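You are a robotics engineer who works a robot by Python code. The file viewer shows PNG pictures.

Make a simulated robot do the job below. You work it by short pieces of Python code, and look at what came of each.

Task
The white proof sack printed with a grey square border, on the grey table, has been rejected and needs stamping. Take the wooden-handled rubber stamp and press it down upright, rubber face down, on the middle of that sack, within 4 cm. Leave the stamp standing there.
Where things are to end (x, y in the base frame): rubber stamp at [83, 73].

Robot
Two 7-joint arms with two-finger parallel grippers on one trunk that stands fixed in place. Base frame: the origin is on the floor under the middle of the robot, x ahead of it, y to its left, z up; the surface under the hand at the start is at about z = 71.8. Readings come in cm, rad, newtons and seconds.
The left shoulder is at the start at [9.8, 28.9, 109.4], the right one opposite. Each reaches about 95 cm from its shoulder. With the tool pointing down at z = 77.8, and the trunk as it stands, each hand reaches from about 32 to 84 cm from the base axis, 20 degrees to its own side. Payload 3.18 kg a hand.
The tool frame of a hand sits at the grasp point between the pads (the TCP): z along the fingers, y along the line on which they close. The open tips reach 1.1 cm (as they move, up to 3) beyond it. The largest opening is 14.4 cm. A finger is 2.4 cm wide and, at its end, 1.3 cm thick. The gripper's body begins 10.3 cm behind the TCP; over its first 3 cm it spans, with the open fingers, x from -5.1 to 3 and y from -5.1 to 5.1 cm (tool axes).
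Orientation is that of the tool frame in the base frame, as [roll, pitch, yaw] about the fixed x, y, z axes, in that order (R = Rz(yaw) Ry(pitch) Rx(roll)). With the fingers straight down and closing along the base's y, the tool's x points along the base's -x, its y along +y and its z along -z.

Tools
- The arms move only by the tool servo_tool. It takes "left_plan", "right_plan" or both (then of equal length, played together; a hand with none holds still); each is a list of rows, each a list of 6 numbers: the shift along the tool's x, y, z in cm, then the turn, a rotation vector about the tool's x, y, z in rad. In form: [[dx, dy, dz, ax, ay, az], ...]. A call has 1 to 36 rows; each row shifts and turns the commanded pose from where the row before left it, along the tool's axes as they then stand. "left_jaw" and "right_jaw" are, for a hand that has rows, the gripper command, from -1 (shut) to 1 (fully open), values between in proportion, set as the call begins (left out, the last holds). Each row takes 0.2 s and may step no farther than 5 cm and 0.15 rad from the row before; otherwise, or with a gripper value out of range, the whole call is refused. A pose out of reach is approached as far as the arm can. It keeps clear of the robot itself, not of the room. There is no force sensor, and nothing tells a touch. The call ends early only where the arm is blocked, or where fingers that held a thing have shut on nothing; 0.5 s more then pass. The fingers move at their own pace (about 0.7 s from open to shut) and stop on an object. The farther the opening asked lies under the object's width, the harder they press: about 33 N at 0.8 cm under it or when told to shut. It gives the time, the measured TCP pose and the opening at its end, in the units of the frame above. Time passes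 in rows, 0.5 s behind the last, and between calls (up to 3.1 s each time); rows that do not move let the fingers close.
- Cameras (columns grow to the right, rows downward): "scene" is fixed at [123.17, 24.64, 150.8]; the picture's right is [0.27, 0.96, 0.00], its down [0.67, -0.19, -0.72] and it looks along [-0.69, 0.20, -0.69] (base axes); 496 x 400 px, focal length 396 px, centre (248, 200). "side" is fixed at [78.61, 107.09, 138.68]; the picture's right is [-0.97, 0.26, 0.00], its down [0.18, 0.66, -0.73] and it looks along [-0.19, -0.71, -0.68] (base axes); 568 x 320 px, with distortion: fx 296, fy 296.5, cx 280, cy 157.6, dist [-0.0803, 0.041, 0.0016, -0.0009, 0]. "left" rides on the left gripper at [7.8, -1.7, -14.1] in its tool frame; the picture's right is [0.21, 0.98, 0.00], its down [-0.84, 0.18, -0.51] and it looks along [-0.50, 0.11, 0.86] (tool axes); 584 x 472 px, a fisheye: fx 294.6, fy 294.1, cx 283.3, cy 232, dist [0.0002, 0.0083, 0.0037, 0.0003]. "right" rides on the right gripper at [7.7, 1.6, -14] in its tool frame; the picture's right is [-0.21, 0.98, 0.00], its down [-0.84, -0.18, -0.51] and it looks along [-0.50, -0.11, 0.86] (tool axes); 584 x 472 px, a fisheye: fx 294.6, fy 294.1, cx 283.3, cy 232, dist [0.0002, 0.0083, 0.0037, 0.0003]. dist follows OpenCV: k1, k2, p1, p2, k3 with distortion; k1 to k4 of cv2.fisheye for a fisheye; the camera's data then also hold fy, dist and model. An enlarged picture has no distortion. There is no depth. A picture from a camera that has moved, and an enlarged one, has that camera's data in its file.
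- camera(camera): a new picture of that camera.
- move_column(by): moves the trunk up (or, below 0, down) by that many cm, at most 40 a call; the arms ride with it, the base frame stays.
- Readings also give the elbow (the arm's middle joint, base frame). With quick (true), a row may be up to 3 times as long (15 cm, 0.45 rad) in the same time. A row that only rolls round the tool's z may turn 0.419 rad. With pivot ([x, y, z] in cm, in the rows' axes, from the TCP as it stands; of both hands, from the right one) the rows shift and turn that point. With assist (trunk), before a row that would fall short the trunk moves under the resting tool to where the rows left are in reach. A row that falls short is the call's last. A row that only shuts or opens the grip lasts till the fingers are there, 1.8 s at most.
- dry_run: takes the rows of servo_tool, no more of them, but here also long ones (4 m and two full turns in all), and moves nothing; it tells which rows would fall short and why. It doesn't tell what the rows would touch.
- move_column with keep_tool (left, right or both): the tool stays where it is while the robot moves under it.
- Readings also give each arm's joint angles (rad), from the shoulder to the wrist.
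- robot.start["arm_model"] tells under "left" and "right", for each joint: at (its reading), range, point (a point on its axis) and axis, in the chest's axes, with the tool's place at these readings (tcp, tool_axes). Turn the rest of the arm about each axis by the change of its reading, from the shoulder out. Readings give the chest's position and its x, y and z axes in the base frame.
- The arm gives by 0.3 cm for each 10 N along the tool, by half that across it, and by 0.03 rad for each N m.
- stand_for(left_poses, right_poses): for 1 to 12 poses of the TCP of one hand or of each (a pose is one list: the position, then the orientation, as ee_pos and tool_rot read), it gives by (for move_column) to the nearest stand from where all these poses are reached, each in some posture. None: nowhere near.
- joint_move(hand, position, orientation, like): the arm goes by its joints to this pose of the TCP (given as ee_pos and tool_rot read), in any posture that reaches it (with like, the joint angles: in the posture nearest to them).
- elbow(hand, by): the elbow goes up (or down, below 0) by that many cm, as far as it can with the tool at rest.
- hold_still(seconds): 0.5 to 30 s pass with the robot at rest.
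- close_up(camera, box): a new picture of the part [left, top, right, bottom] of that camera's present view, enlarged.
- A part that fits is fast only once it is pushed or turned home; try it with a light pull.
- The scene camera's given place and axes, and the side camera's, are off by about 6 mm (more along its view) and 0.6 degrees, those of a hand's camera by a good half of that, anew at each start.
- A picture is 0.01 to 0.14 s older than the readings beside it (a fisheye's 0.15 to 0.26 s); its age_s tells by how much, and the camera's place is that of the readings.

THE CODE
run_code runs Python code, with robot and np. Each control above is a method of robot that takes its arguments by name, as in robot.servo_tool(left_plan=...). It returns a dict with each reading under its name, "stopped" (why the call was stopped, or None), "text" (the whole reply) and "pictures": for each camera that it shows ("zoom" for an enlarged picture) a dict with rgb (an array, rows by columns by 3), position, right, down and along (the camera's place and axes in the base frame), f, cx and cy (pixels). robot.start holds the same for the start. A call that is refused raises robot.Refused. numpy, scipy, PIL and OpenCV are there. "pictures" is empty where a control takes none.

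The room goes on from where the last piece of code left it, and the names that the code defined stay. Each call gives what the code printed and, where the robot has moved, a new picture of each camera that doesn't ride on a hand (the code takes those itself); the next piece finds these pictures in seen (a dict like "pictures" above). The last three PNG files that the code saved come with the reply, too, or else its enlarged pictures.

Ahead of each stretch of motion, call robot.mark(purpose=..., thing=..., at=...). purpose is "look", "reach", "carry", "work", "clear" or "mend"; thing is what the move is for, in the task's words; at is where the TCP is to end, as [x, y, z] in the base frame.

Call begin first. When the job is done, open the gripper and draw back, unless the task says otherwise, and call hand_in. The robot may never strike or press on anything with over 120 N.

Request:
begin()

```text
The code runs in /workdir/runs/start0.
t: 0.0
left_ee_pos: [44.43, 53.88, 100.8]
left_tool_rot: [3.14, -0.001, -3.141]
left_finger_gap: 14.37
left_joint angles: [0.309, 2.171, -0.072, 1.899, 2.66, -1.684, 0.745]
left_elbow: [11.59, 59.19, 130.19]
right_ee_pos: [54.64, 1.63, 96.06]
right_tool_rot: [-3.142, 0.0, -3.141]
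right_finger_gap: 14.38
right_joint angles: [2.204, 0.122, -1.756, 1.504, -1.714, 1.777, -2.367]
right_elbow: [43.6, -30.07, 122.98]
trunk travel left (down, up): [-17.8, 19.2]
chest position: [7.82, 0.03, 109.88]
chest axes: [[0.9731, -0.0002, -0.2303], [0.0002, 1.0, 0.0], [0.2303, 0.0, 0.9731]]
at 0 s; pictures: scene, side
```

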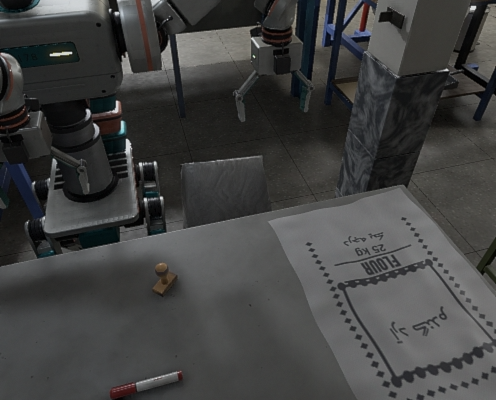

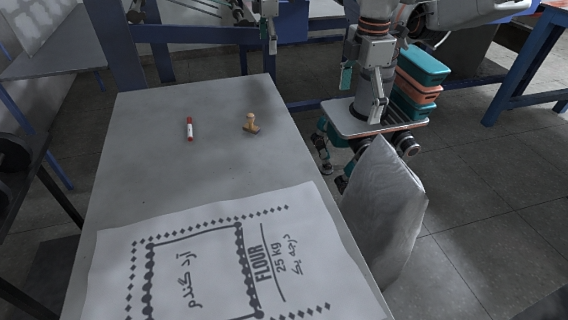

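```python
from PIL import Image
print(robot.start.keys())
print(robot.start['text'])
print(robot.start['arm_model'])
for k,p in robot.start['pictures'].items():
    print(k,{a:b for a,b in p.items() if a!='rgb'})
a=robot.close_up(camera='scene',box=[125,245,205,310])
b=robot.close_up(camera='side',box=[210,100,295,148])
za=a['pictures']['zoom'];zb=b['pictures']['zoom']
for p in (za,zb): print(p['rgb'].shape,{a:b for a,b in p.items() if a!='rgb'})
Image.fromarray(za['rgb']).save('za.png');Image.fromarray(zb['rgb']).save('zb.png')
```

```text
dict_keys(['stopped', 'text', 't', 'left_ee_pos', 'left_tool_rot', 'left_finger_gap', 'left_joint angles', 'left_elbow', 'right_ee_pos', 'right_tool_rot', 'right_finger_gap', 'right_joint angles', 'right_elbow', 'trunk travel left (down, up)', 'chest position', 'chest axes', 'pictures', 'arm_model'])
t: 0.0
left_ee_pos: [44.43, 53.88, 100.8]
left_tool_rot: [3.14, -0.001, -3.141]
left_finger_gap: 14.37
left_joint angles: [0.309, 2.171, -0.072, 1.899, 2.66, -1.684, 0.745]
left_elbow: [11.59, 59.19, 130.19]
right_ee_pos: [54.64, 1.63, 96.06]
right_tool_rot: [-3.142, 0.0, -3.141]
right_finger_gap: 14.38
right_joint angles: [2.204, 0.122, -1.756, 1.504, -1.714, 1.777, -2.367]
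right_elbow: [43.6, -30.07, 122.98]
trunk travel left (down, up): [-17.8, 19.2]
chest position: [7.82, 0.03, 109.88]
chest axes: [[0.9731, -0.0002, -0.2303], [0.0002, 1.0, 0.0], [0.2303, 0.0, 0.9731]]
{'left': {'at': [0.30962, 2.17154, -0.07173, 1.89944, 2.65936, -1.68407, 0.74456], 'range': [[-1.15192, 2.96706], [-0.40143, 2.56563], [-2.56563, 2.56563], [0.03491, 2.51327], [-2.86234, 2.86234], [-2.86234, 2.86234], [-3.00197, 3.00197]], 'point': [[2.0, 21.56, 0.0], [2.0, 28.86, 0.0], [0.12, 37.87, 5.88], [-1.24, 59.01, 20.37], [9.68, 59.04, 22.87], [31.88, 53.84, 24.25], [33.15, 53.84, 18.9]], 'axis': [[0.0, -1.0, 0.0], [0.9525, 0.0, 0.3046], [0.1722, -0.8249, -0.5384], [0.1824, 0.5638, -0.8055], [-0.9718, 0.2279, -0.0606], [-0.686, -0.6374, 0.3509], [-0.231, -0.0005, 0.973]], 'slides': [False, False, False, False, False, False, False], 'tcp': [37.68, 53.85, -0.17], 'tool_axes': [[-0.973, -0.0005, -0.231], [-0.0007, 1.0, 0.0004], [0.231, 0.0005, -0.973]]}, 'right': {'at': [2.2047, 0.12182, -1.75528, 1.505, -1.71461, 1.77709, -2.36719], 'range': [[-1.15192, 2.96706], [-0.40143, 2.56563], [-2.56563, 2.56563], [0.03491, 2.51327], [-2.86234, 2.86234], [-2.86234, 2.86234], [-3.00197, 3.00197]], 'point': [[2.0, -21.56, 0.0], [2.0, -28.86, 0.0], [10.74, -30.18, 6.42], [31.76, -30.23, 21.16], [36.97, -20.42, 22.59], [42.85, 1.64, 21.72], [44.11, 1.64, 16.37]], 'axis': [[0.0, -1.0, 0.0], [0.5922, 0.0, -0.8058], [0.7998, -0.1215, 0.5878], [-0.5642, 0.1821, 0.8053], [0.257, 0.9656, -0.0383], [-0.4738, 0.6192, -0.6261], [0.2304, 0.0001, -0.9731]], 'slides': [False, False, False, False, False, False, False], 'tcp': [48.63, 1.64, -2.71], 'tool_axes': [[-0.9731, 0.0003, -0.2304], [0.0003, 1.0, 0.0001], [0.2304, 0.0001, -0.9731]]}}
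scene {'position': array([123.17,  24.64, 150.8 ]), 'right': array([0.2737, 0.9618, 0.    ]), 'down': array([ 0.6653, -0.1893, -0.7222]), 'along': array([-0.6946,  0.1977, -0.6917]), 'f': 395.7, 'cx': 248.0, 'cy': 200.0, 'age_s': 0.111}
right {'position': array([ 46.86,   3.17, 110.01]), 'right': array([ 2.102e-01,  9.777e-01, -3.000e-04]), 'down': array([ 0.8427, -0.181 ,  0.5072]), 'along': array([ 0.4958, -0.1069, -0.8618]), 'f': 294.6, 'cx': 283.3, 'cy': 232.0, 'fy': 294.1, 'dist': array([0.0002, 0.0083, 0.0037, 0.0003]), 'model': 'fisheye', 'age_s': 0.213}
left {'position': array([ 36.72,  52.11, 115.17]), 'right': array([-0.2082,  0.9781, -0.0012]), 'down': array([0.842 , 0.1799, 0.5087]), 'along': array([ 0.4977,  0.1049, -0.861 ]), 'f': 294.6, 'cx': 283.3, 'cy': 232.0, 'fy': 294.1, 'dist': array([0.0002, 0.0083, 0.0037, 0.0003]), 'model': 'fisheye', 'age_s': 0.211}
side {'position': array([ 78.61, 107.09, 138.68]), 'right': array([-0.9655,  0.2605,  0.    ]), 'down': array([ 0.1778,  0.659 , -0.7308]), 'along': array([-0.1903, -0.7056, -0.6826]), 'f': 296.0, 'cx': 280.0, 'cy': 157.6, 'fy': 296.5, 'dist': array([-0.0803,  0.041 ,  0.0016, -0.0009,  0.    ]), 'model': 'radial', 'age_s': 0.122}
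(400, 496, 3) {'position': array([123.17,  24.64, 150.8 ]), 'right': array([0.2737, 0.9618, 0.    ]), 'down': array([ 0.6653, -0.1893, -0.7222]), 'along': array([-0.6946,  0.1977, -0.6917]), 'f': 2435.1, 'cx': 758.8, 'cy': -276.9, 'age_s': 0.111}
(319, 568, 3) {'position': array([ 78.61, 107.09, 138.68]), 'right': array([-0.9655,  0.2605,  0.    ]), 'down': array([ 0.1778,  0.659 , -0.7308]), 'along': array([-0.1903, -0.7056, -0.6826]), 'f': 1950.3, 'cx': 466.3, 'cy': 382.2, 'age_s': 0.122}
at 0 s; pictures: za.png, zb.png
```

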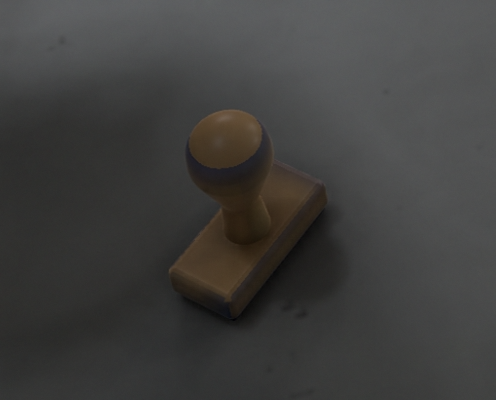

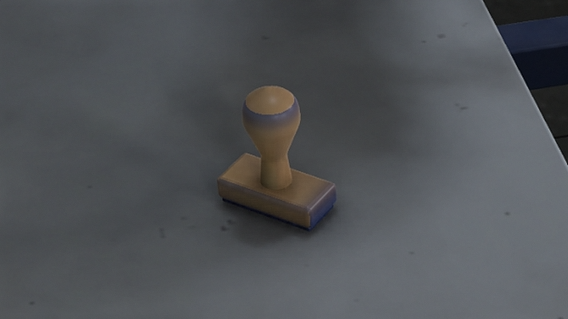

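```python
import cv2
from scipy.spatial.transform import Rotation as Rot
def ray(p,u,v):
    fy=p.get('fy',p['f'])
    K=np.array([[p['f'],0,p['cx']],[0,fy,p['cy']],[0,0,1.]])
    pt=np.array([[[u,v]]],float)
    m=p.get('model')
    if m=='fisheye': x,y=cv2.fisheye.undistortPoints(pt,K,np.array(p['dist']))[0,0]
    elif m=='radial': x,y=cv2.undistortPoints(pt,K,np.array(p['dist']))[0,0]
    else: x,y=(u-p['cx'])/p['f'],(v-p['cy'])/fy
    d=x*np.array(p['right'])+y*np.array(p['down'])+np.array(p['along'])
    return np.array(p['position']),d/np.linalg.norm(d)
def onz(p,u,v,z):
    o,d=ray(p,u,v); return o+d*(z-o[2])/d[2]
def tri(*rs):
    A=np.zeros((3,3));b=np.zeros(3)
    for o,d in rs:
        M=np.eye(3)-np.outer(d,d);A+=M;b+=M@o
    x=np.linalg.solve(A,b)
    return x.round(2),[round(float(np.linalg.norm(np.cross(x-o,d))),2) for o,d in rs]
def proj(p,X):
    X=np.array(X,float)-p['position']
    c=np.array([X@p['right'],X@p['down'],X@p['along']])
    fy=p.get('fy',p['f'])
    K=np.array([[p['f'],0,p['cx']],[0,fy,p['cy']],[0,0,1.]])
    m=p.get('model')
    if m=='fisheye': return cv2.fisheye.projectPoints(c.reshape(1,1,3),np.zeros(3),np.zeros(3),K,np.array(p['dist']))[0][0,0]
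    if m=='radial': return cv2.projectPoints(c.reshape(1,1,3),np.zeros(3),np.zeros(3),K,np.array(p['dist']))[0][0,0]
    return np.array([c[0]/c[2]*p['f']+p['cx'],c[1]/c[2]*fy+p['cy']])
print('top',tri(ray(za,226,134),ray(zb,270,97)))
print('knob centre',tri(ray(za,229,154),ray(zb,271.5,113)))
print('neck base',tri(ray(za,247,226),ray(zb,276,180)))
# top corners of base
for n,pa,pb in [('A',(170,269),(246,153)),('B',(231,301),(218,179)),('C',(323,183),(308,209)),('D',(278,161),(335,184))]:
    print(n,tri(ray(za,*pa),ray(zb,*pb)))
print('bottom',tri(ray(za,235,320),ray(zb,222,200)))
S=robot.start['pictures']
print('table corner?', onz(S['scene'],403,185,71.8))
print('sack corner',tri(ray(S['scene'],268,221),ray(S['side'],313,181)))
print('border corners',tri(ray(S['scene'],341,286),ray(S['side'],239,224)),tri(ray(S['scene'],397,382),ray(S['side'],150,245)))
print(onz(S['scene'],430,263,72))
print(proj(S['scene'],[83,73,72]),proj(S['side'],[83,73,72]))
Image.fromarray(S['right']['rgb']).save('r.png');Image.fromarray(S['left']['rgb']).save('l.png')
Image.fromarray(S['scene']['rgb']).resize((992,800),Image.LANCZOS).save('s.png')
```

```text
top (array([66.18, 20.67, 78.61]), [0.0, 0.0])
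knob centre (array([66.19, 20.6 , 77.48]), [0.04, 0.04])
neck base (array([66.24, 20.6 , 72.99]), [0.04, 0.04])
A (array([67.37, 17.59, 72.94]), [0.01, 0.01])
B (array([69.34, 19.6 , 72.93]), [0.05, 0.05])
C (array([65.07, 23.67, 73.02]), [0.05, 0.05])
D (array([63.35, 22.08, 73.03]), [0.24, 0.24])
bottom (array([69.21, 19.56, 71.43]), [0.02, 0.02])
table corner? [50.31979871 93.80550673 71.8       ]
sack corner (array([52.84, 50.35, 71.34]), [0.06, 0.06])
border corners (array([77.58, 60.26, 71.63]), [0.27, 0.27]) (array([100.8 ,  60.95,  71.8 ]), [0.38, 0.38])
[77.96283033 84.22098274 72.        ]
[400.81832044 290.48128687] [224.14525974 272.92532715]
at 0 s; pictures: r.png, l.png, s.png
```

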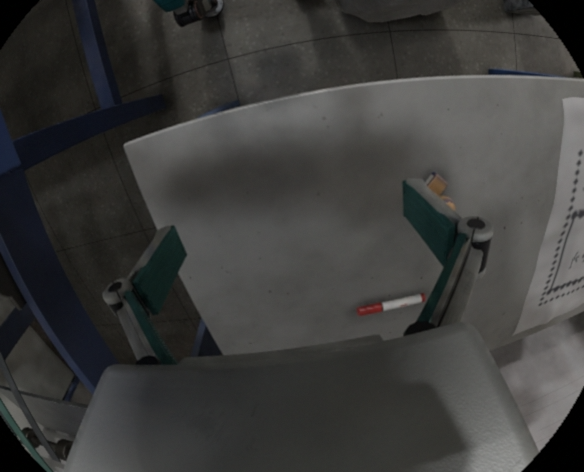

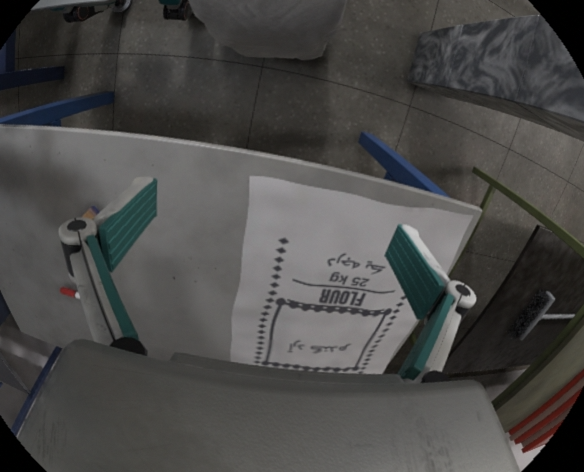

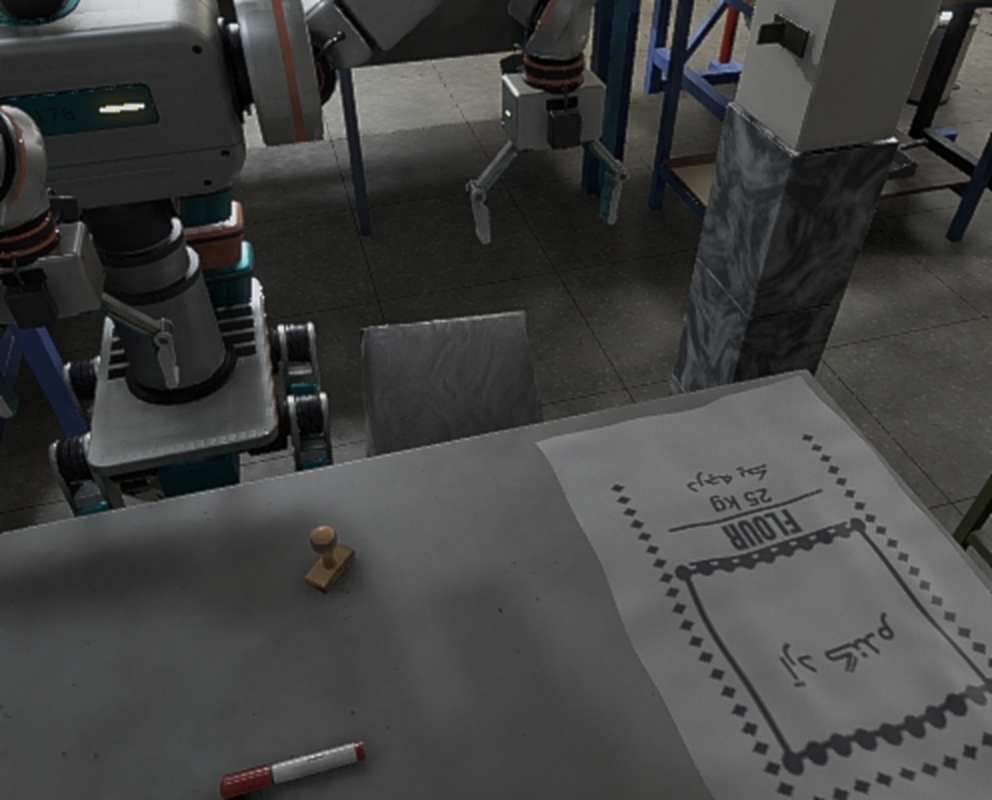

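```python
def Rtool(az,tilt):
    # fingers lean from straight down toward heading az (deg) by tilt; closing axis horizontal
    R0=np.array([[-1,0,0],[0,1,0],[0,0,-1.]])
    return Rot.from_euler('z',az,degrees=True).as_matrix()@Rot.from_euler('y',-tilt,degrees=True).as_matrix()@R0
def rpy(R): return Rot.from_matrix(R).as_euler('xyz').tolist()
print(Rtool(30,45).round(2))
for tilt in (0,20,30,40,50,60,70):
    for az in (30,):
        r=robot.stand_for(left_poses=[[83,73,77]+rpy(Rtool(az,tilt)),[83,73,83]+rpy(Rtool(az,tilt))])
        print(tilt,az,r['text'])
```

```text
[[-0.61 -0.5   0.61]
 [-0.35  0.87  0.35]
 [-0.71  0.   -0.71]]
0 30 by: None
20 30 by: None
30 30 by: None
40 30 by: -10.0
50 30 by: -10.0
60 30 by: -10.0
70 30 by: -10.0
at 0 s; pictures: scene, side
```

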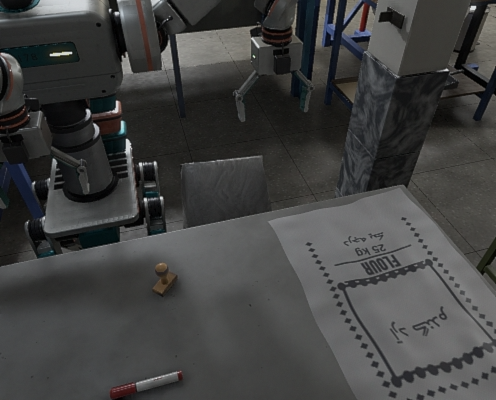

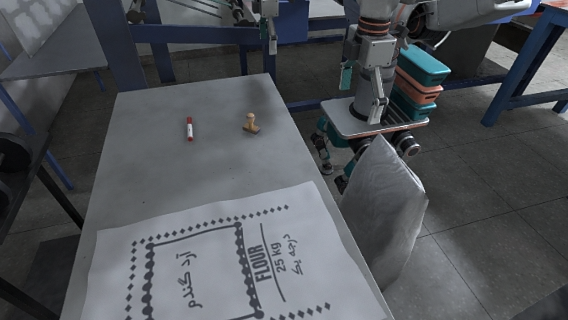

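```python
print('floor sack',tri(ray(S['scene'],181,164),ray(S['side'],381,135)),tri(ray(S['scene'],262,156),ray(S['side'],427,197)))
for tilt in (40,45,50,55):
    out=[]
    for ext in (-6,-4,-2,0,2,4,6,8):
        e=ext*np.array([np.cos(.56),np.sin(.56),0])
        P=[(np.array([83,73,76.5])+e).tolist()+rpy(Rtool(32,tilt)),(np.array([83,73,82])+e).tolist()+rpy(Rtool(32,tilt)),[66.2,20.6,77.5]+rpy(Rtool(-10,tilt))]
        out.append((ext,robot.stand_for(left_poses=P).get('by')))
    print(tilt,out)
```

```text
floor sack (array([17.65, 31.57, 68.03]), [0.29, 0.29]) (array([15.61, 60.56, 63.89]), [0.2, 0.2])
40 [(-6, -10.0), (-4, -10.0), (-2, -10.0), (0, -10.0), (2, -10.0), (4, None), (6, None), (8, None)]
45 [(-6, -10.0), (-4, -10.0), (-2, -10.0), (0, -10.0), (2, -10.0), (4, -10.0), (6, None), (8, None)]
50 [(-6, -10.0), (-4, -10.0), (-2, -10.0), (0, -10.0), (2, -10.0), (4, -10.0), (6, None), (8, None)]
55 [(-6, -10.0), (-4, -10.0), (-2, -10.0), (0, -10.0), (2, -10.0), (4, -10.0), (6, -10.0), (8, None)]
at 0 s; pictures: scene, side
```

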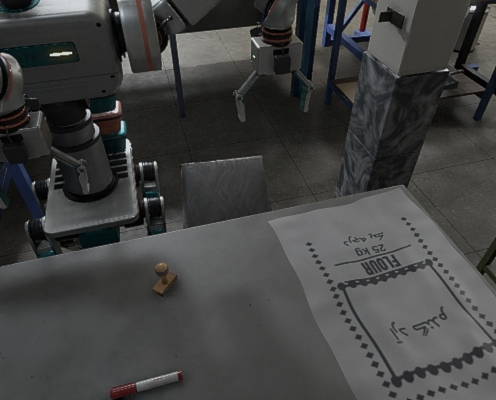

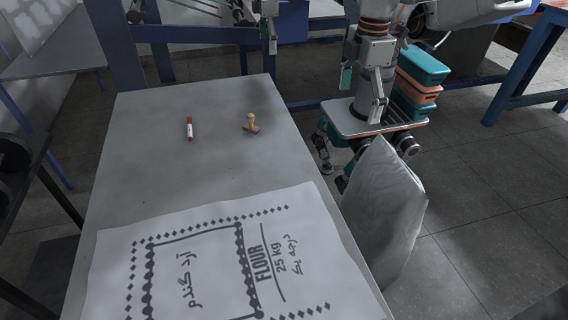

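```python
robot.mark(purpose='reach',thing='rubber stamp',at=[66.2,20.6,77.7])
st=robot.move_column(by=-10)
print(st['text'])
def pose(r): return np.array(r['left_ee_pos'],float),Rot.from_euler('xyz',r['left_tool_rot']).as_matrix()
def rows_from(poses):
    out=[]
    for (p0,R0),(p1,R1) in zip(poses[:-1],poses[1:]):
        out.append((R0.T@(p1-p0)).tolist()+Rot.from_matrix(R0.T@R1).as_rotvec().tolist())
    return out
def slerp(R0,R1,s): return R0@Rot.from_rotvec(s*Rot.from_matrix(R0.T@R1).as_rotvec()).as_matrix()
G=np.array([66.2,20.6,77.7])
for az in (-20,-10,0):
    Rg=Rtool(az,50);Rp=Rtool(34,50)
    ps=[pose(st),(G-10*Rg[:,2],Rg),(G,Rg),(G+[0,0,6],Rg),(np.array([83,73,83.]),Rp),(np.array([83,73,77.]),Rp),(np.array([83,73,78.])-12*Rp[:,2],Rp)]
    print(az,robot.dry_run(left_plan=rows_from(ps))['text'])
```

```text
t: 1.5
left_ee_pos: [44.44, 53.98, 94.45]
left_tool_rot: [-3.14, -0.025, 3.141]
left_finger_gap: 14.37
left_joint angles: [0.531, 2.258, -0.223, 1.979, 2.665, -1.569, 0.649]
left_elbow: [12.69, 57.15, 127.18]
right_ee_pos: [54.59, 1.62, 89.22]
right_tool_rot: [-3.136, -0.025, -3.141]
right_finger_gap: 14.38
right_joint angles: [2.34, 0.141, -1.754, 1.6, -1.707, 1.747, -2.281]
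right_elbow: [47.16, -30.93, 117.51]
trunk travel left (down, up): [-13.1, 23.9]
chest position: [10.94, 0.16, 105.2]
chest axes: [[0.9258, 0.0, -0.3781], [-0.0003, 1.0, -0.0009], [0.3781, 0.001, 0.9258]]
stopped: the arm was blocked; the commanded pose is now the measured one
-20 every row is in reach
-10 left hand would fall short: row 1 (row 1: joint 4 at its end (1 is at the shoulder); short by 8.0 cm and 0.209 rad; another posture of the arm reaches the last pose; with assist the robot looks for a place from which the rows are in reach)
0 left hand would fall short: row 1 (row 1: joint 4 at its end (1 is at the shoulder); short by 10.5 cm and 0.262 rad; another posture of the arm reaches the last pose; with assist the robot looks for a place from which the rows are in reach)
at 1 s; pictures: scene, side
```

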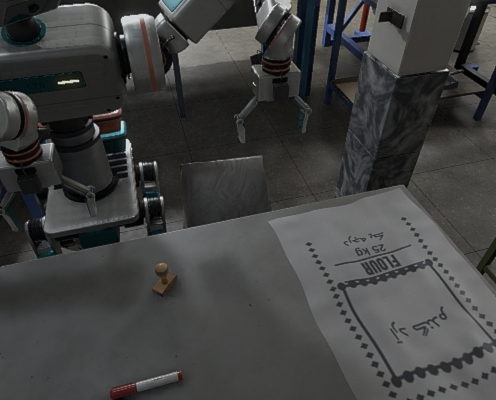

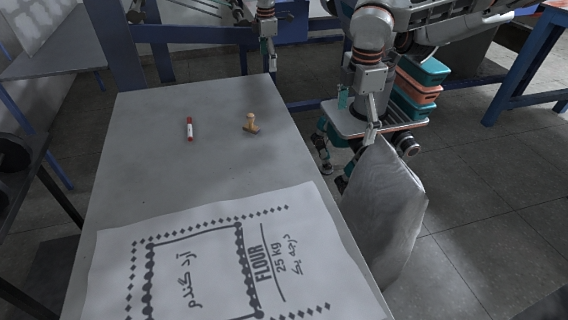

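```python
c1=robot.close_up(camera='scene',box=[0,0,330,266]);print(c1['text'])
c2=robot.close_up(camera='side',box=[230,0,530,170])
Image.fromarray(c1['pictures']['zoom']['rgb']).resize((992,800),Image.LANCZOS).point(lambda v:min(255,int(255*(v/255)**0.7))).save('a.png')
Image.fromarray(c2['pictures']['zoom']['rgb']).resize((1136,640),Image.LANCZOS).point(lambda v:min(255,int(255*(v/255)**0.7))).save('b.png')
l=robot.camera(camera='left');r=robot.camera(camera='right');print(l['text'])
Image.fromarray(np.hstack([l['pictures']['left']['rgb'],r['pictures']['right']['rgb']])).save('c.png')
print(robot.stand_for(left_poses=[[83,73,77]+rpy(Rtool(34,50)),[83,73,82]+rpy(Rtool(34,50))])['text'])
```

```text
1.50 times; it has an f, cx and cy of its own
taken
by: -10.0
at 1 s; pictures: scene, side, a.png, b.png, c.png
```

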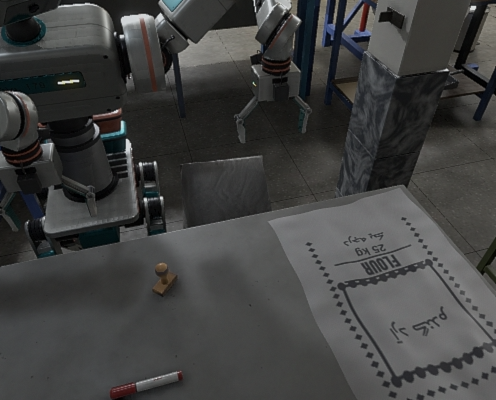

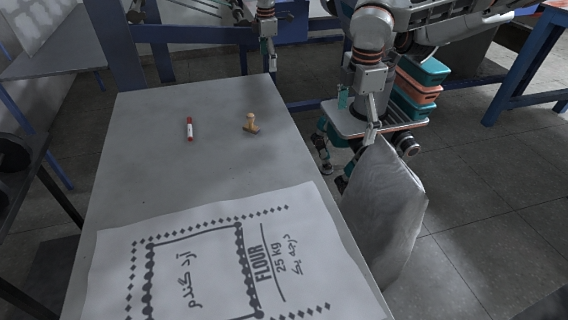

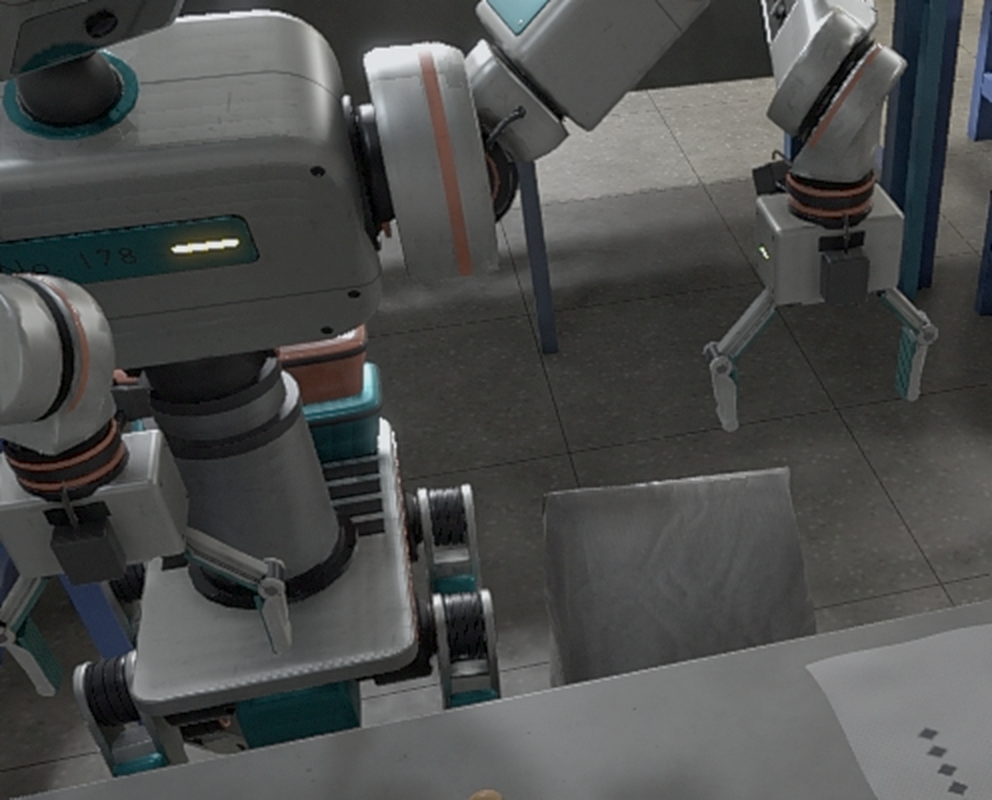

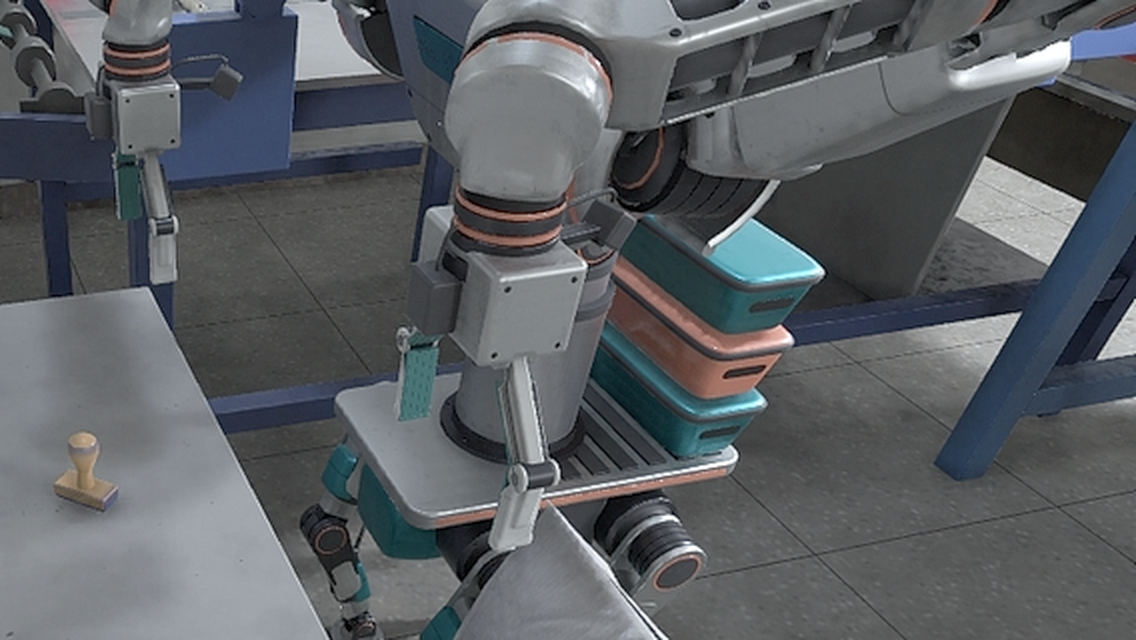

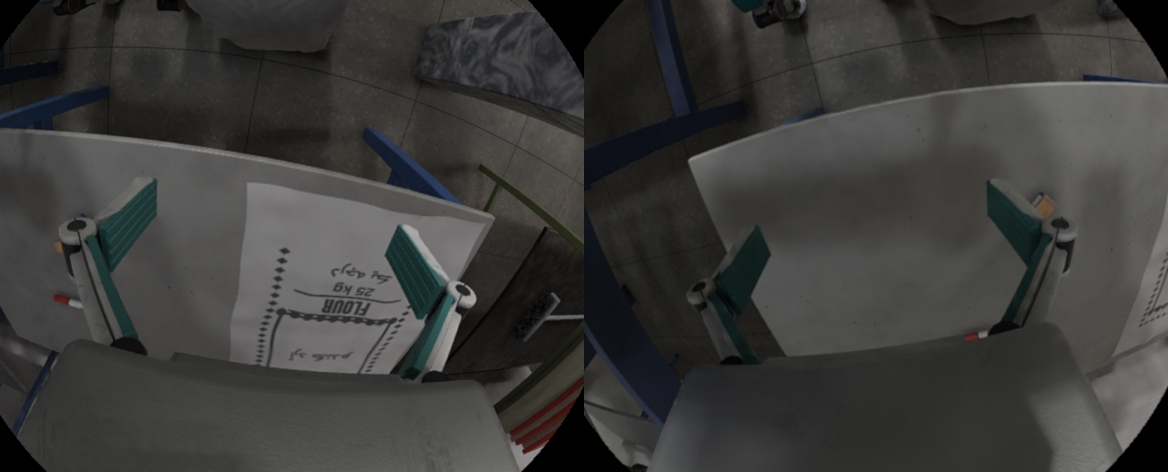

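```python
def path(a,b,n=None,ctrl=None,vmax=4.3,wmax=0.13):
    (p0,R0),(p1,R1)=a,b
    pts=[p0]+[np.array(c,float) for c in (ctrl or [])]+[p1]
    def bez(s):
        q=[x.copy() for x in pts]
        while len(q)>1: q=[(1-s)*x+s*y for x,y in zip(q[:-1],q[1:])]
        return q[0]
    for m in ([n] if n else range(2,37)):
        t=np.linspace(0,1,m+1); s=0.35*t+0.65*(3*t**2-2*t**3)
        ps=[(bez(x),slerp(R0,R1,x)) for x in s]
        rw=np.array(rows_from(ps))
        if np.linalg.norm(rw[:,:3],axis=1).max()<=vmax and np.linalg.norm(rw[:,3:],axis=1).max()<=wmax: break
    return ps
Rg=Rtool(-30,45);Rp=Rtool(30,45)
pre=(G-8*Rg[:,2],Rg)
ps=path(pose(st),pre)
print(len(ps))
rest=[(G,Rg),(G+[0,0,5],Rg),(np.array([83,73,83.]),Rp),(np.array([83,73,77.]),Rp),(np.array([83,73,78.])-12*Rp[:,2],Rp)]
print(robot.dry_run(left_plan=rows_from(ps+rest))['text'])
for e in (1,2,3,4):
    print(e,robot.dry_run(left_plan=rows_from(ps+rest[:4]+[(np.array([83+e*.85,73+e*.53,77.]),Rp)]))['text'])
```

```text
13
every row is in reach
1 every row is in reach
2 every row is in reach
3 every row is in reach
4 every row is in reach
at 1 s; pictures: scene, side
```

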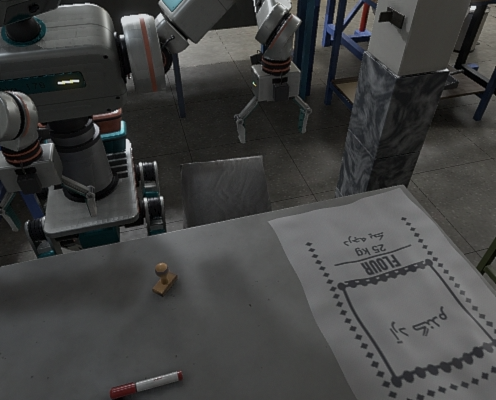

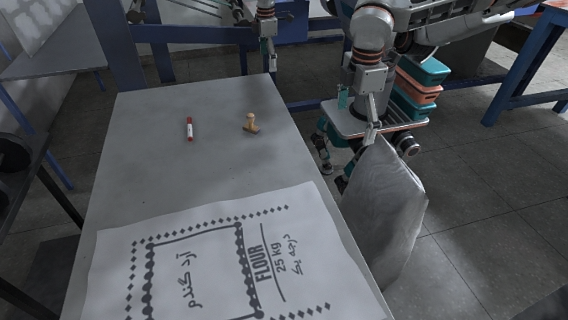

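```python
robot.mark(purpose='reach',thing='rubber stamp',at=pre[0].round(1).tolist())
st=robot.servo_tool(left_plan=rows_from(ps),left_jaw=0.1)
cmd=ps[-1]
print(st['text']);print(cmd[0],rpy(cmd[1]))
L=robot.camera(camera='left')['pictures']['left']
Image.fromarray(L['rgb']).save('l.png')
u,v=proj(L,[66.2,20.6,75.5]);print(u,v)
zl=robot.close_up(camera='left',box=[int(u-80),int(v-65),int(u+80),int(v+65)])['pictures']['zoom']
Image.fromarray(zl['rgb']).save('zl.png')
for n,X in dict(top=[66.18,20.67,78.61],knob=[66.19,20.6,77.48],A=[67.37,17.59,72.94],B=[69.34,19.6,72.93],C=[65.07,23.67,73.02],D=[63.2,21.8,73.0]).items(): print(n,proj(zl,X))
```

```text
t: 4.6
left_ee_pos: [61.66, 23.55, 83.25]
left_tool_rot: [3.139, 0.781, 2.614]
left_finger_gap: 7.87
left_joint angles: [-0.475, 2.168, 0.618, 2.316, 0.951, -0.658, 1.401]
left_elbow: [31.2, 57.82, 116.73]
right_ee_pos: [54.71, 1.46, 89.26]
right_tool_rot: [-3.135, -0.024, 3.14]
right_finger_gap: 14.38
right_joint angles: [2.34, 0.14, -1.756, 1.602, -1.709, 1.745, -2.279]
right_elbow: [46.94, -31.06, 117.53]
left joints allow a turn about the tool's z of: [5.236, -1.745]
trunk travel left (down, up): [-13.1, 23.9]
chest position: [10.86, 0.12, 105.25]
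chest axes: [[0.9259, -0.0004, -0.3779], [0.0001, 1.0, -0.0008], [0.3779, 0.0008, 0.9259]]
[61.30102051 23.42842712 83.35685425] [3.141592653589793, 0.7853981633974487, 2.617993877991494]
284.7393990594805 153.89221895211878
top [277.16023726 432.75937721]
knob [281.68343737 389.68216806]
A [221.43092536 265.07526572]
B [314.288599   298.65702093]
C [415.80222108 183.94700826]
D [311.4497445  137.65014669]
at 5 s; pictures: scene, side, l.png, zl.png
```

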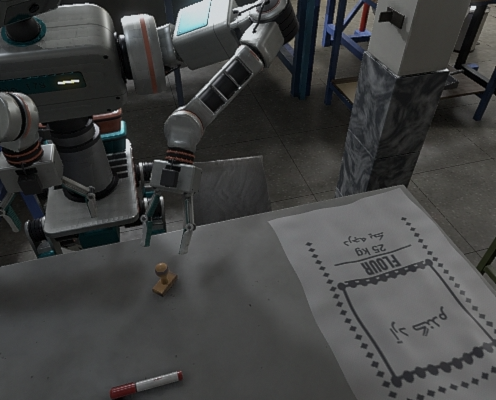

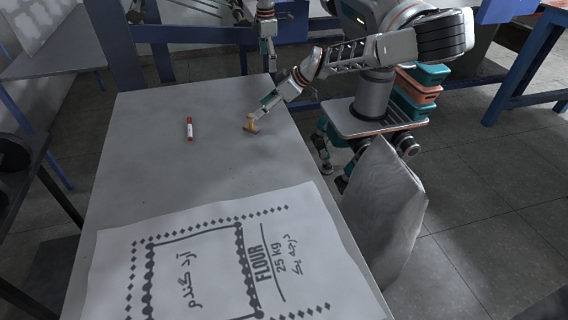

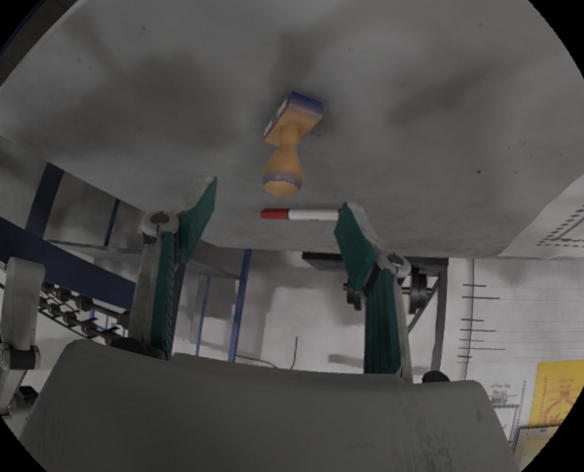

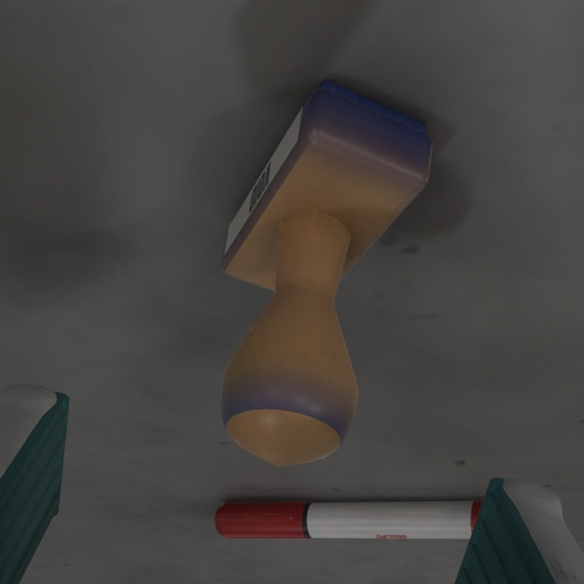

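```python
print('knob',tri(ray(za,229,154),ray(zb,271.5,113),ray(zl,289,398)))
print('top',tri(ray(za,226,134),ray(zb,270,97),ray(zl,280,462)))
print('A',tri(ray(za,170,269),ray(zb,246,153),ray(zl,224,270)))
print('C',tri(ray(za,323,183),ray(zb,308,209),ray(zl,423,181)))
print('rubber C',tri(ray(zb,309,229),ray(zl,425,125)), onz(zl,425,125,71.8),onz(zl,425,125,71.4))
print('knob dia',136/zl['f']*np.linalg.norm(np.array([66.2,20.6,77.5])-zl['position']))
# check fixed cameras against the fingers
q1=robot.close_up(camera='scene',box=[125,200,225,300])['pictures']['zoom']
q2=robot.close_up(camera='side',box=[225,85,315,140])['pictures']['zoom']
p,R=pose(st)
for q,n in ((q1,'a'),(q2,'b')):
    im=q['rgb'].copy()
    for sy in (-1,1):
        for dz in (0,2.5):
            for dx in (-1.2,1.2):
                u,v=proj(q,p+R@[dx,sy*7.87/2,dz]);cv2.circle(im,(int(round(u)),int(round(v))),2,(255,0,0) if dz==0 else (255,255,0),-1)
    Image.fromarray(im).resize((im.shape[1]*2,im.shape[0]*2),Image.LANCZOS).save(n+'.png')
```

```text
knob (array([66.27, 20.7 , 77.61]), [0.1, 0.09, 0.09])
top (array([66.37, 20.79, 78.99]), [0.13, 0.29, 0.27])
A (array([67.42, 17.63, 73.02]), [0.04, 0.06, 0.05])
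C (array([65.07, 23.73, 73.01]), [0.06, 0.09, 0.11])
rubber C (array([65.01, 23.68, 71.57]), [0.1, 0.1]) [64.64761675 23.85260289 71.8       ] [65.08168493 23.70109982 71.4       ]
knob dia 3.305543986824472
at 5 s; pictures: a.png, b.png
```

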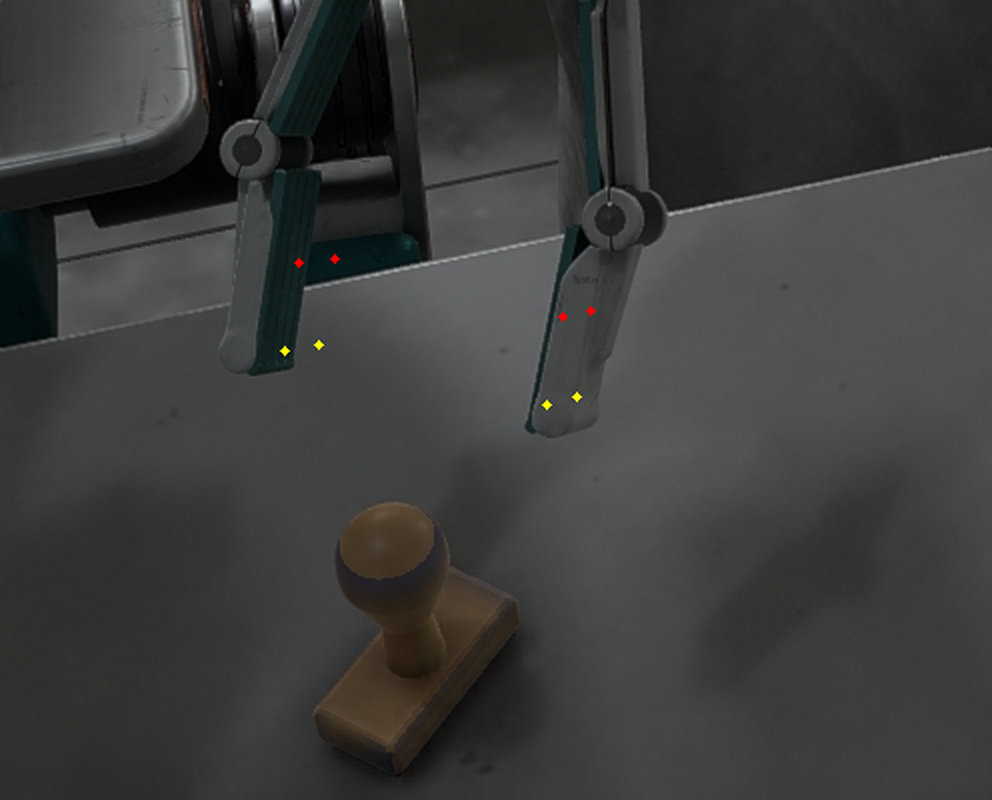

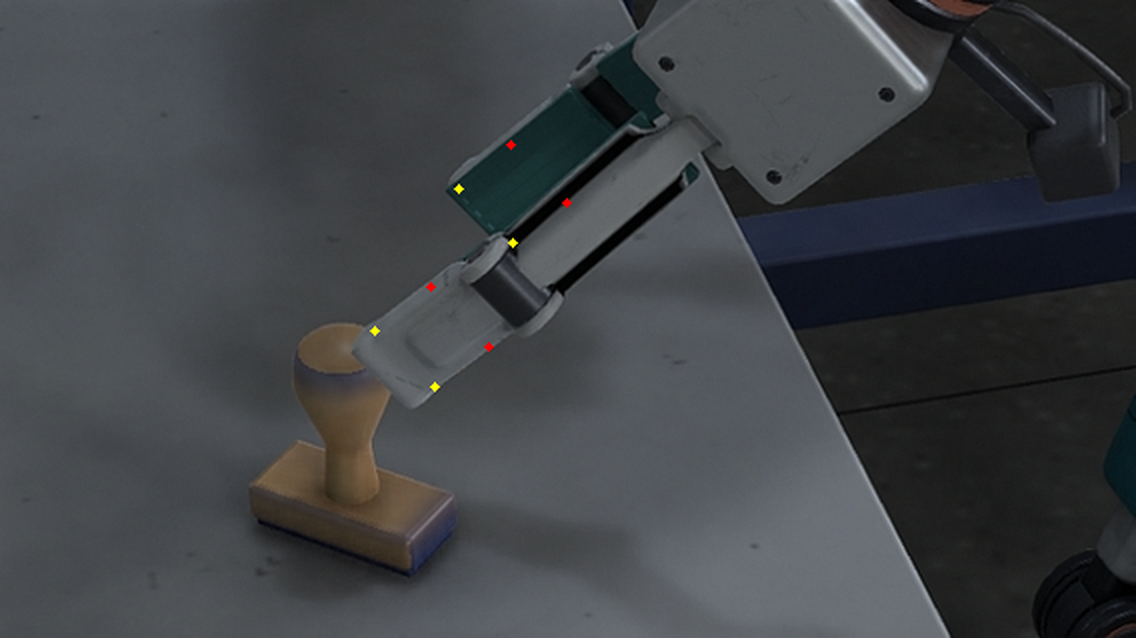

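```python
q3=robot.close_up(camera='left',box=[150,120,410,320])['pictures']['zoom']
im=q3['rgb'].copy()
for sy in (-1,1):
    for dz in (-2.5,0,2.9):
        for dx in (-1.2,1.2):
            u,v=proj(q3,p+R@[dx,sy*7.87/2,dz]);cv2.circle(im,(int(round(u)),int(round(v))),2,(255,0,0) if dz==0 else (255,255,0),-1)
            if dz==2.9: print(sy,dx,2*u,2*v)
Image.fromarray(im).resize((im.shape[1]*2,im.shape[0]*2),Image.LANCZOS).point(lambda v:min(255,int(255*(v/255)**0.7))).save('a.png')
print(q3['f'], R.T@(np.array([66.27,20.7,77.6])-p))
```

```text
-1 -1.2 350.5536479784861 554.9370821535301
-1 1.2 366.57400061939404 415.80574388454136
1 -1.2 816.8793464556121 642.2452481878356
1 1.2 862.1443306297823 514.8290349280312
585.9 [ 0.12963637 -0.16182674  7.82650027]
at 5 s; pictures: a.png
```

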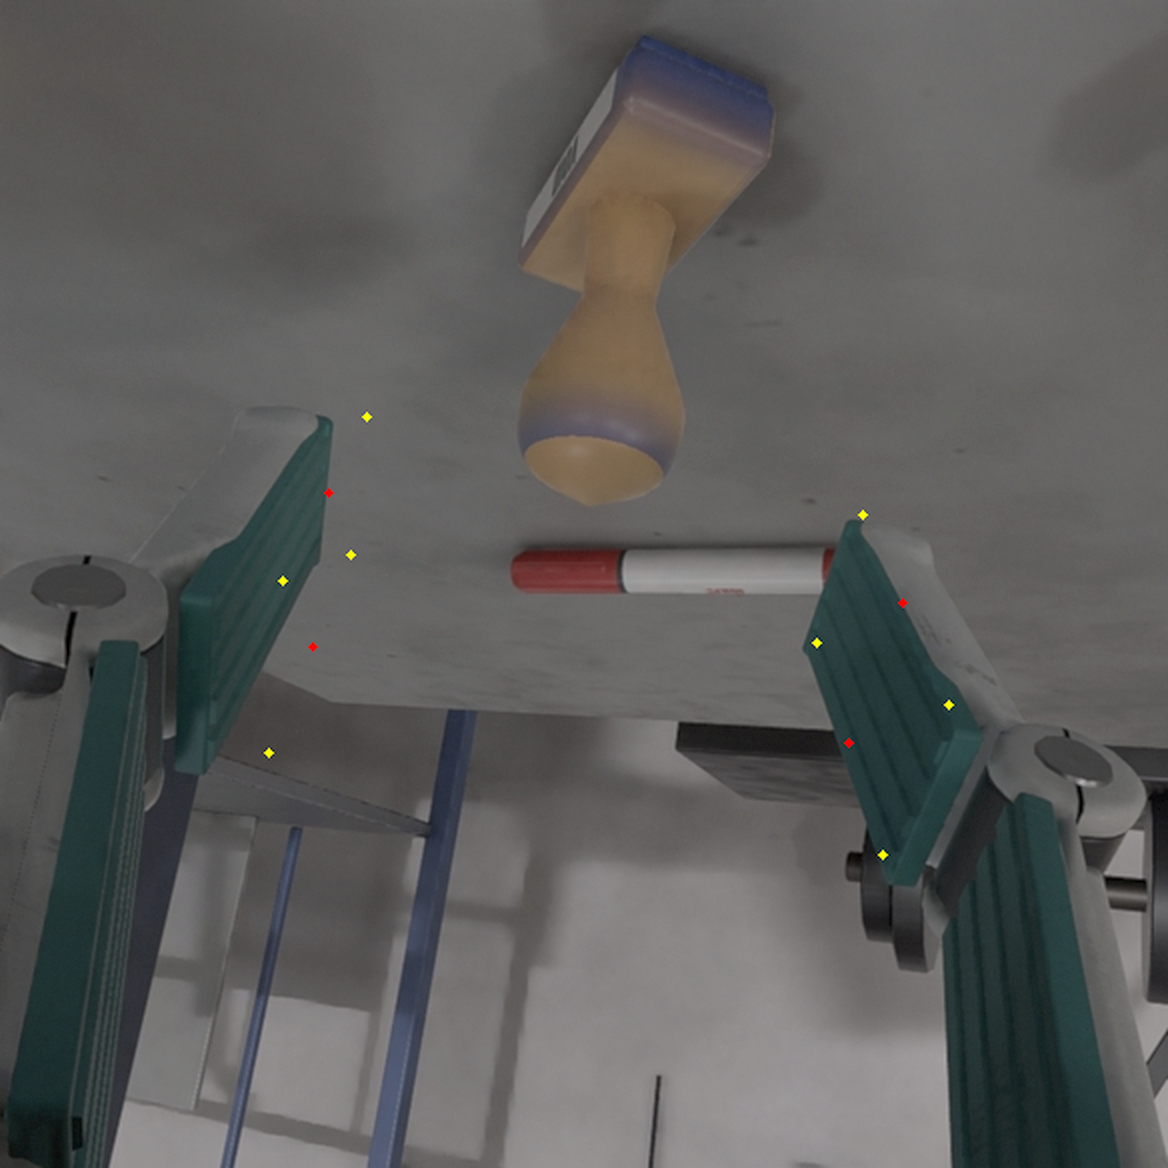

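```python
p,R=pose(st)
Gp=p+R@[0.1,0.27,7.7];print(Gp)
robot.mark(purpose='reach',thing='rubber stamp',at=Gp.round(1).tolist())
ps=path((p,R),(Gp,R),n=5)
st=robot.servo_tool(left_plan=rows_from(ps),left_jaw=-0.1)
print(st['text'])
if not st['stopped']:
    st=robot.servo_tool(left_plan=[[0]*6],left_jaw=-1)
    print(st['text'])
g1=robot.close_up(camera='left',box=[170,90,400,310])['pictures']['zoom']
g2=robot.close_up(camera='side',box=[210,100,295,148])['pictures']['zoom']
g3=robot.close_up(camera='scene',box=[125,245,205,310])['pictures']['zoom']
for n,g in zip('abc',(g1,g2,g3)): Image.fromarray(g['rgb']).save(n+'.png')
```

```text
[66.42779925 21.10745803 77.71150028]
t: 6.1
left_ee_pos: [66.3, 20.92, 77.85]
left_tool_rot: [-3.142, 0.783, 2.614]
left_finger_gap: 6.47
left_joint angles: [-0.737, 2.297, 0.74, 2.135, 0.784, -0.63, 1.522]
left_elbow: [37.18, 54.77, 113.5]
right_ee_pos: [54.68, 1.48, 89.29]
right_tool_rot: [-3.135, -0.024, 3.14]
right_finger_gap: 14.38
right_joint angles: [2.34, 0.14, -1.754, 1.602, -1.709, 1.745, -2.279]
right_elbow: [46.94, -31.06, 117.53]
left joints allow a turn about the tool's z of: [5.061, -1.745]
trunk travel left (down, up): [-13.1, 23.9]
chest position: [10.86, 0.1, 105.24]
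chest axes: [[0.9258, -0.0003, -0.378], [0.0, 1.0, -0.0007], [0.378, 0.0006, 0.9258]]
t: 7.8
left_ee_pos: [66.31, 21.02, 77.82]
left_tool_rot: [3.14, 0.786, 2.614]
left_finger_gap: 2.96
left_joint angles: [-0.737, 2.295, 0.74, 2.133, 0.782, -0.627, 1.52]
left_elbow: [37.18, 54.77, 113.5]
right_ee_pos: [54.65, 1.47, 89.38]
right_tool_rot: [-3.135, -0.024, 3.14]
right_finger_gap: 14.41
right_joint angles: [2.342, 0.14, -1.754, 1.602, -1.709, 1.747, -2.279]
right_elbow: [46.94, -31.06, 117.53]
left joints allow a turn about the tool's z of: [5.061, -1.745]
trunk travel left (down, up): [-13.1, 23.9]
chest position: [10.85, 0.1, 105.24]
chest axes: [[0.9258, -0.0002, -0.3781], [0.0, 1.0, -0.0006], [0.3781, 0.0006, 0.9258]]
at 8 s; pictures: scene, side, a.png, b.png, c.png
```

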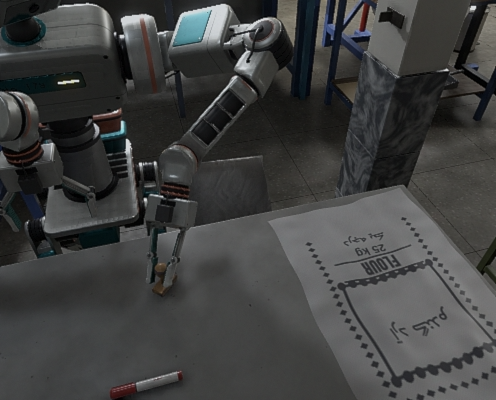

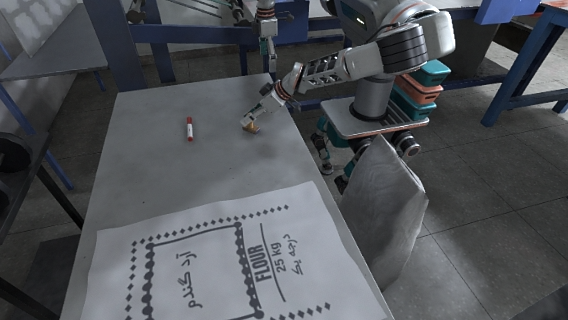

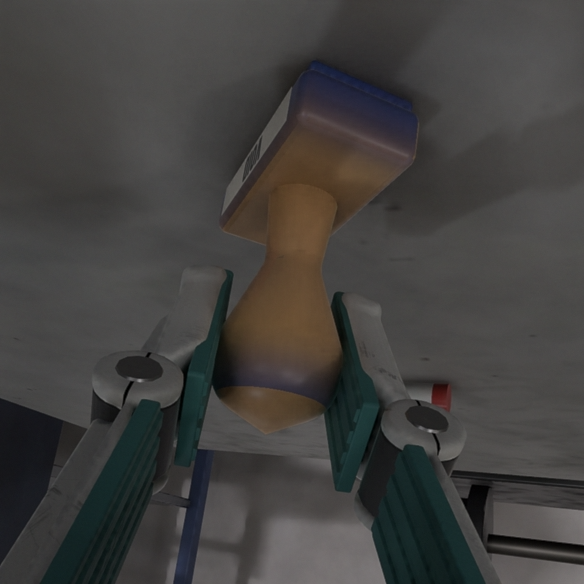

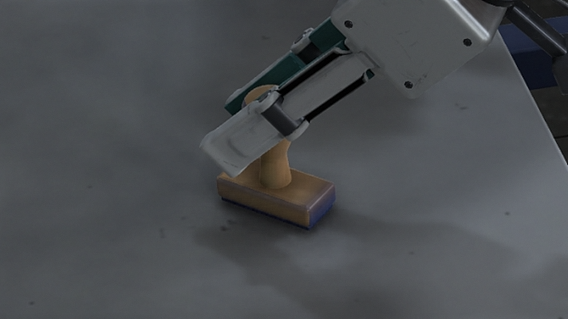

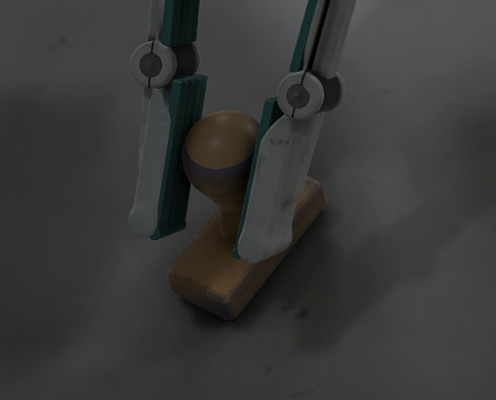

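```python
def arc(a,b,ctrl,vmax=4.3,wmax=0.13):
    (p0,R0),(p1,R1)=a,b
    pts=[p0]+[np.array(c,float) for c in ctrl]+[p1]
    def bez(s):
        q=[x.copy() for x in pts]
        while len(q)>1: q=[(1-s)*x+s*y for x,y in zip(q[:-1],q[1:])]
        return q[0]
    U=np.linspace(0,1,400);P=np.array([bez(u) for u in U]);Ls=np.r_[0,np.cumsum(np.linalg.norm(np.diff(P,axis=0),axis=1))];Ls/=Ls[-1]
    for m in range(2,37):
        t=np.linspace(0,1,m+1); s=0.25*t+0.75*(3*t**2-2*t**3)
        ps=[(bez(np.interp(x,Ls,U)),slerp(R0,R1,x)) for x in s]
        rw=np.array(rows_from(ps))
        if np.linalg.norm(rw[:,:3],axis=1).max()<=vmax and np.linalg.norm(rw[:,3:],axis=1).max()<=wmax: break
    return ps
grasp=pose(st)
Rp=Rot.from_euler('z',60,degrees=True).as_matrix()@grasp[1]
T=np.array([83,73,81.0])
ps=arc(grasp,(T,Rp),[grasp[0]+[0,0,12],T+[-2,-6,7]])
print(len(ps),np.array([q[0] for q in ps]).round(1))
d=robot.dry_run(left_plan=rows_from(ps+[(T-[0,0,4],Rp)]))['text'];print(d)
if 'every row' in d:
    robot.mark(purpose='carry',thing='rubber stamp',at=T.tolist())
    st=robot.servo_tool(left_plan=rows_from(ps));print(st['text'])
    h1=robot.close_up(camera='left',box=[170,90,400,310])['pictures']['zoom']
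    u,v=proj(S['side'],[83,73,76]);h2=robot.close_up(camera='side',box=[int(u-64),int(v-36),int(u+64),int(v+36)])['pictures']['zoom']
    u,v=proj(S['scene'],[83,73,76]);h3=robot.close_up(camera='scene',box=[int(u-45),int(v-36),int(u+45),int(v+36)])['pictures']['zoom']
    for n,g in zip('abc',(h1,h2,h3)): Image.fromarray(g['rgb']).save(n+'.png')
```

```text
20 [[66.3 21.  77.8]
 [66.4 21.2 78.9]
 [66.6 21.9 80.5]
 [67.1 23.6 82.1]
 [67.9 26.  83.5]
 [68.8 28.9 84.6]
 [69.9 32.3 85.4]
 [71.1 36.  86. ]
 [72.3 39.9 86.3]
 [73.6 43.9 86.5]
 [74.9 47.9 86.5]
 [76.2 52.  86.4]
 [77.5 55.8 86.1]
 [78.6 59.5 85.6]
 [79.7 63.  85. ]
 [80.7 66.  84.3]
 [81.6 68.6 83.5]
 [82.3 70.7 82.6]
 [82.7 72.2 81.7]
 [83.  73.  81. ]]
every row is in reach
t: 9.9
left_ee_pos: [72.29, 38.65, 86.15]
left_tool_rot: [3.136, 0.791, 3.006]
left_finger_gap: 0.01
left_joint angles: [-0.365, 2.155, 0.501, 1.984, 1.208, -0.649, 1.311]
left_elbow: [29.33, 58.45, 118.06]
right_ee_pos: [54.66, 1.46, 89.37]
right_tool_rot: [-3.134, -0.022, 3.14]
right_finger_gap: 14.41
right_joint angles: [2.344, 0.14, -1.754, 1.602, -1.709, 1.747, -2.279]
right_elbow: [46.94, -31.06, 117.53]
left joints allow a turn about the tool's z of: [5.061, -1.745]
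trunk travel left (down, up): [-13.0, 23.9]
chest position: [10.84, 0.12, 105.2]
chest axes: [[0.9253, -0.0003, -0.3793], [0.0, 1.0, -0.0008], [0.3793, 0.0008, 0.9253]]
stopped in row 8 (left hand): the held thing left the tool; the commanded pose is now the measured one
at 11 s; pictures: scene, side, a.png, b.png, c.png
```

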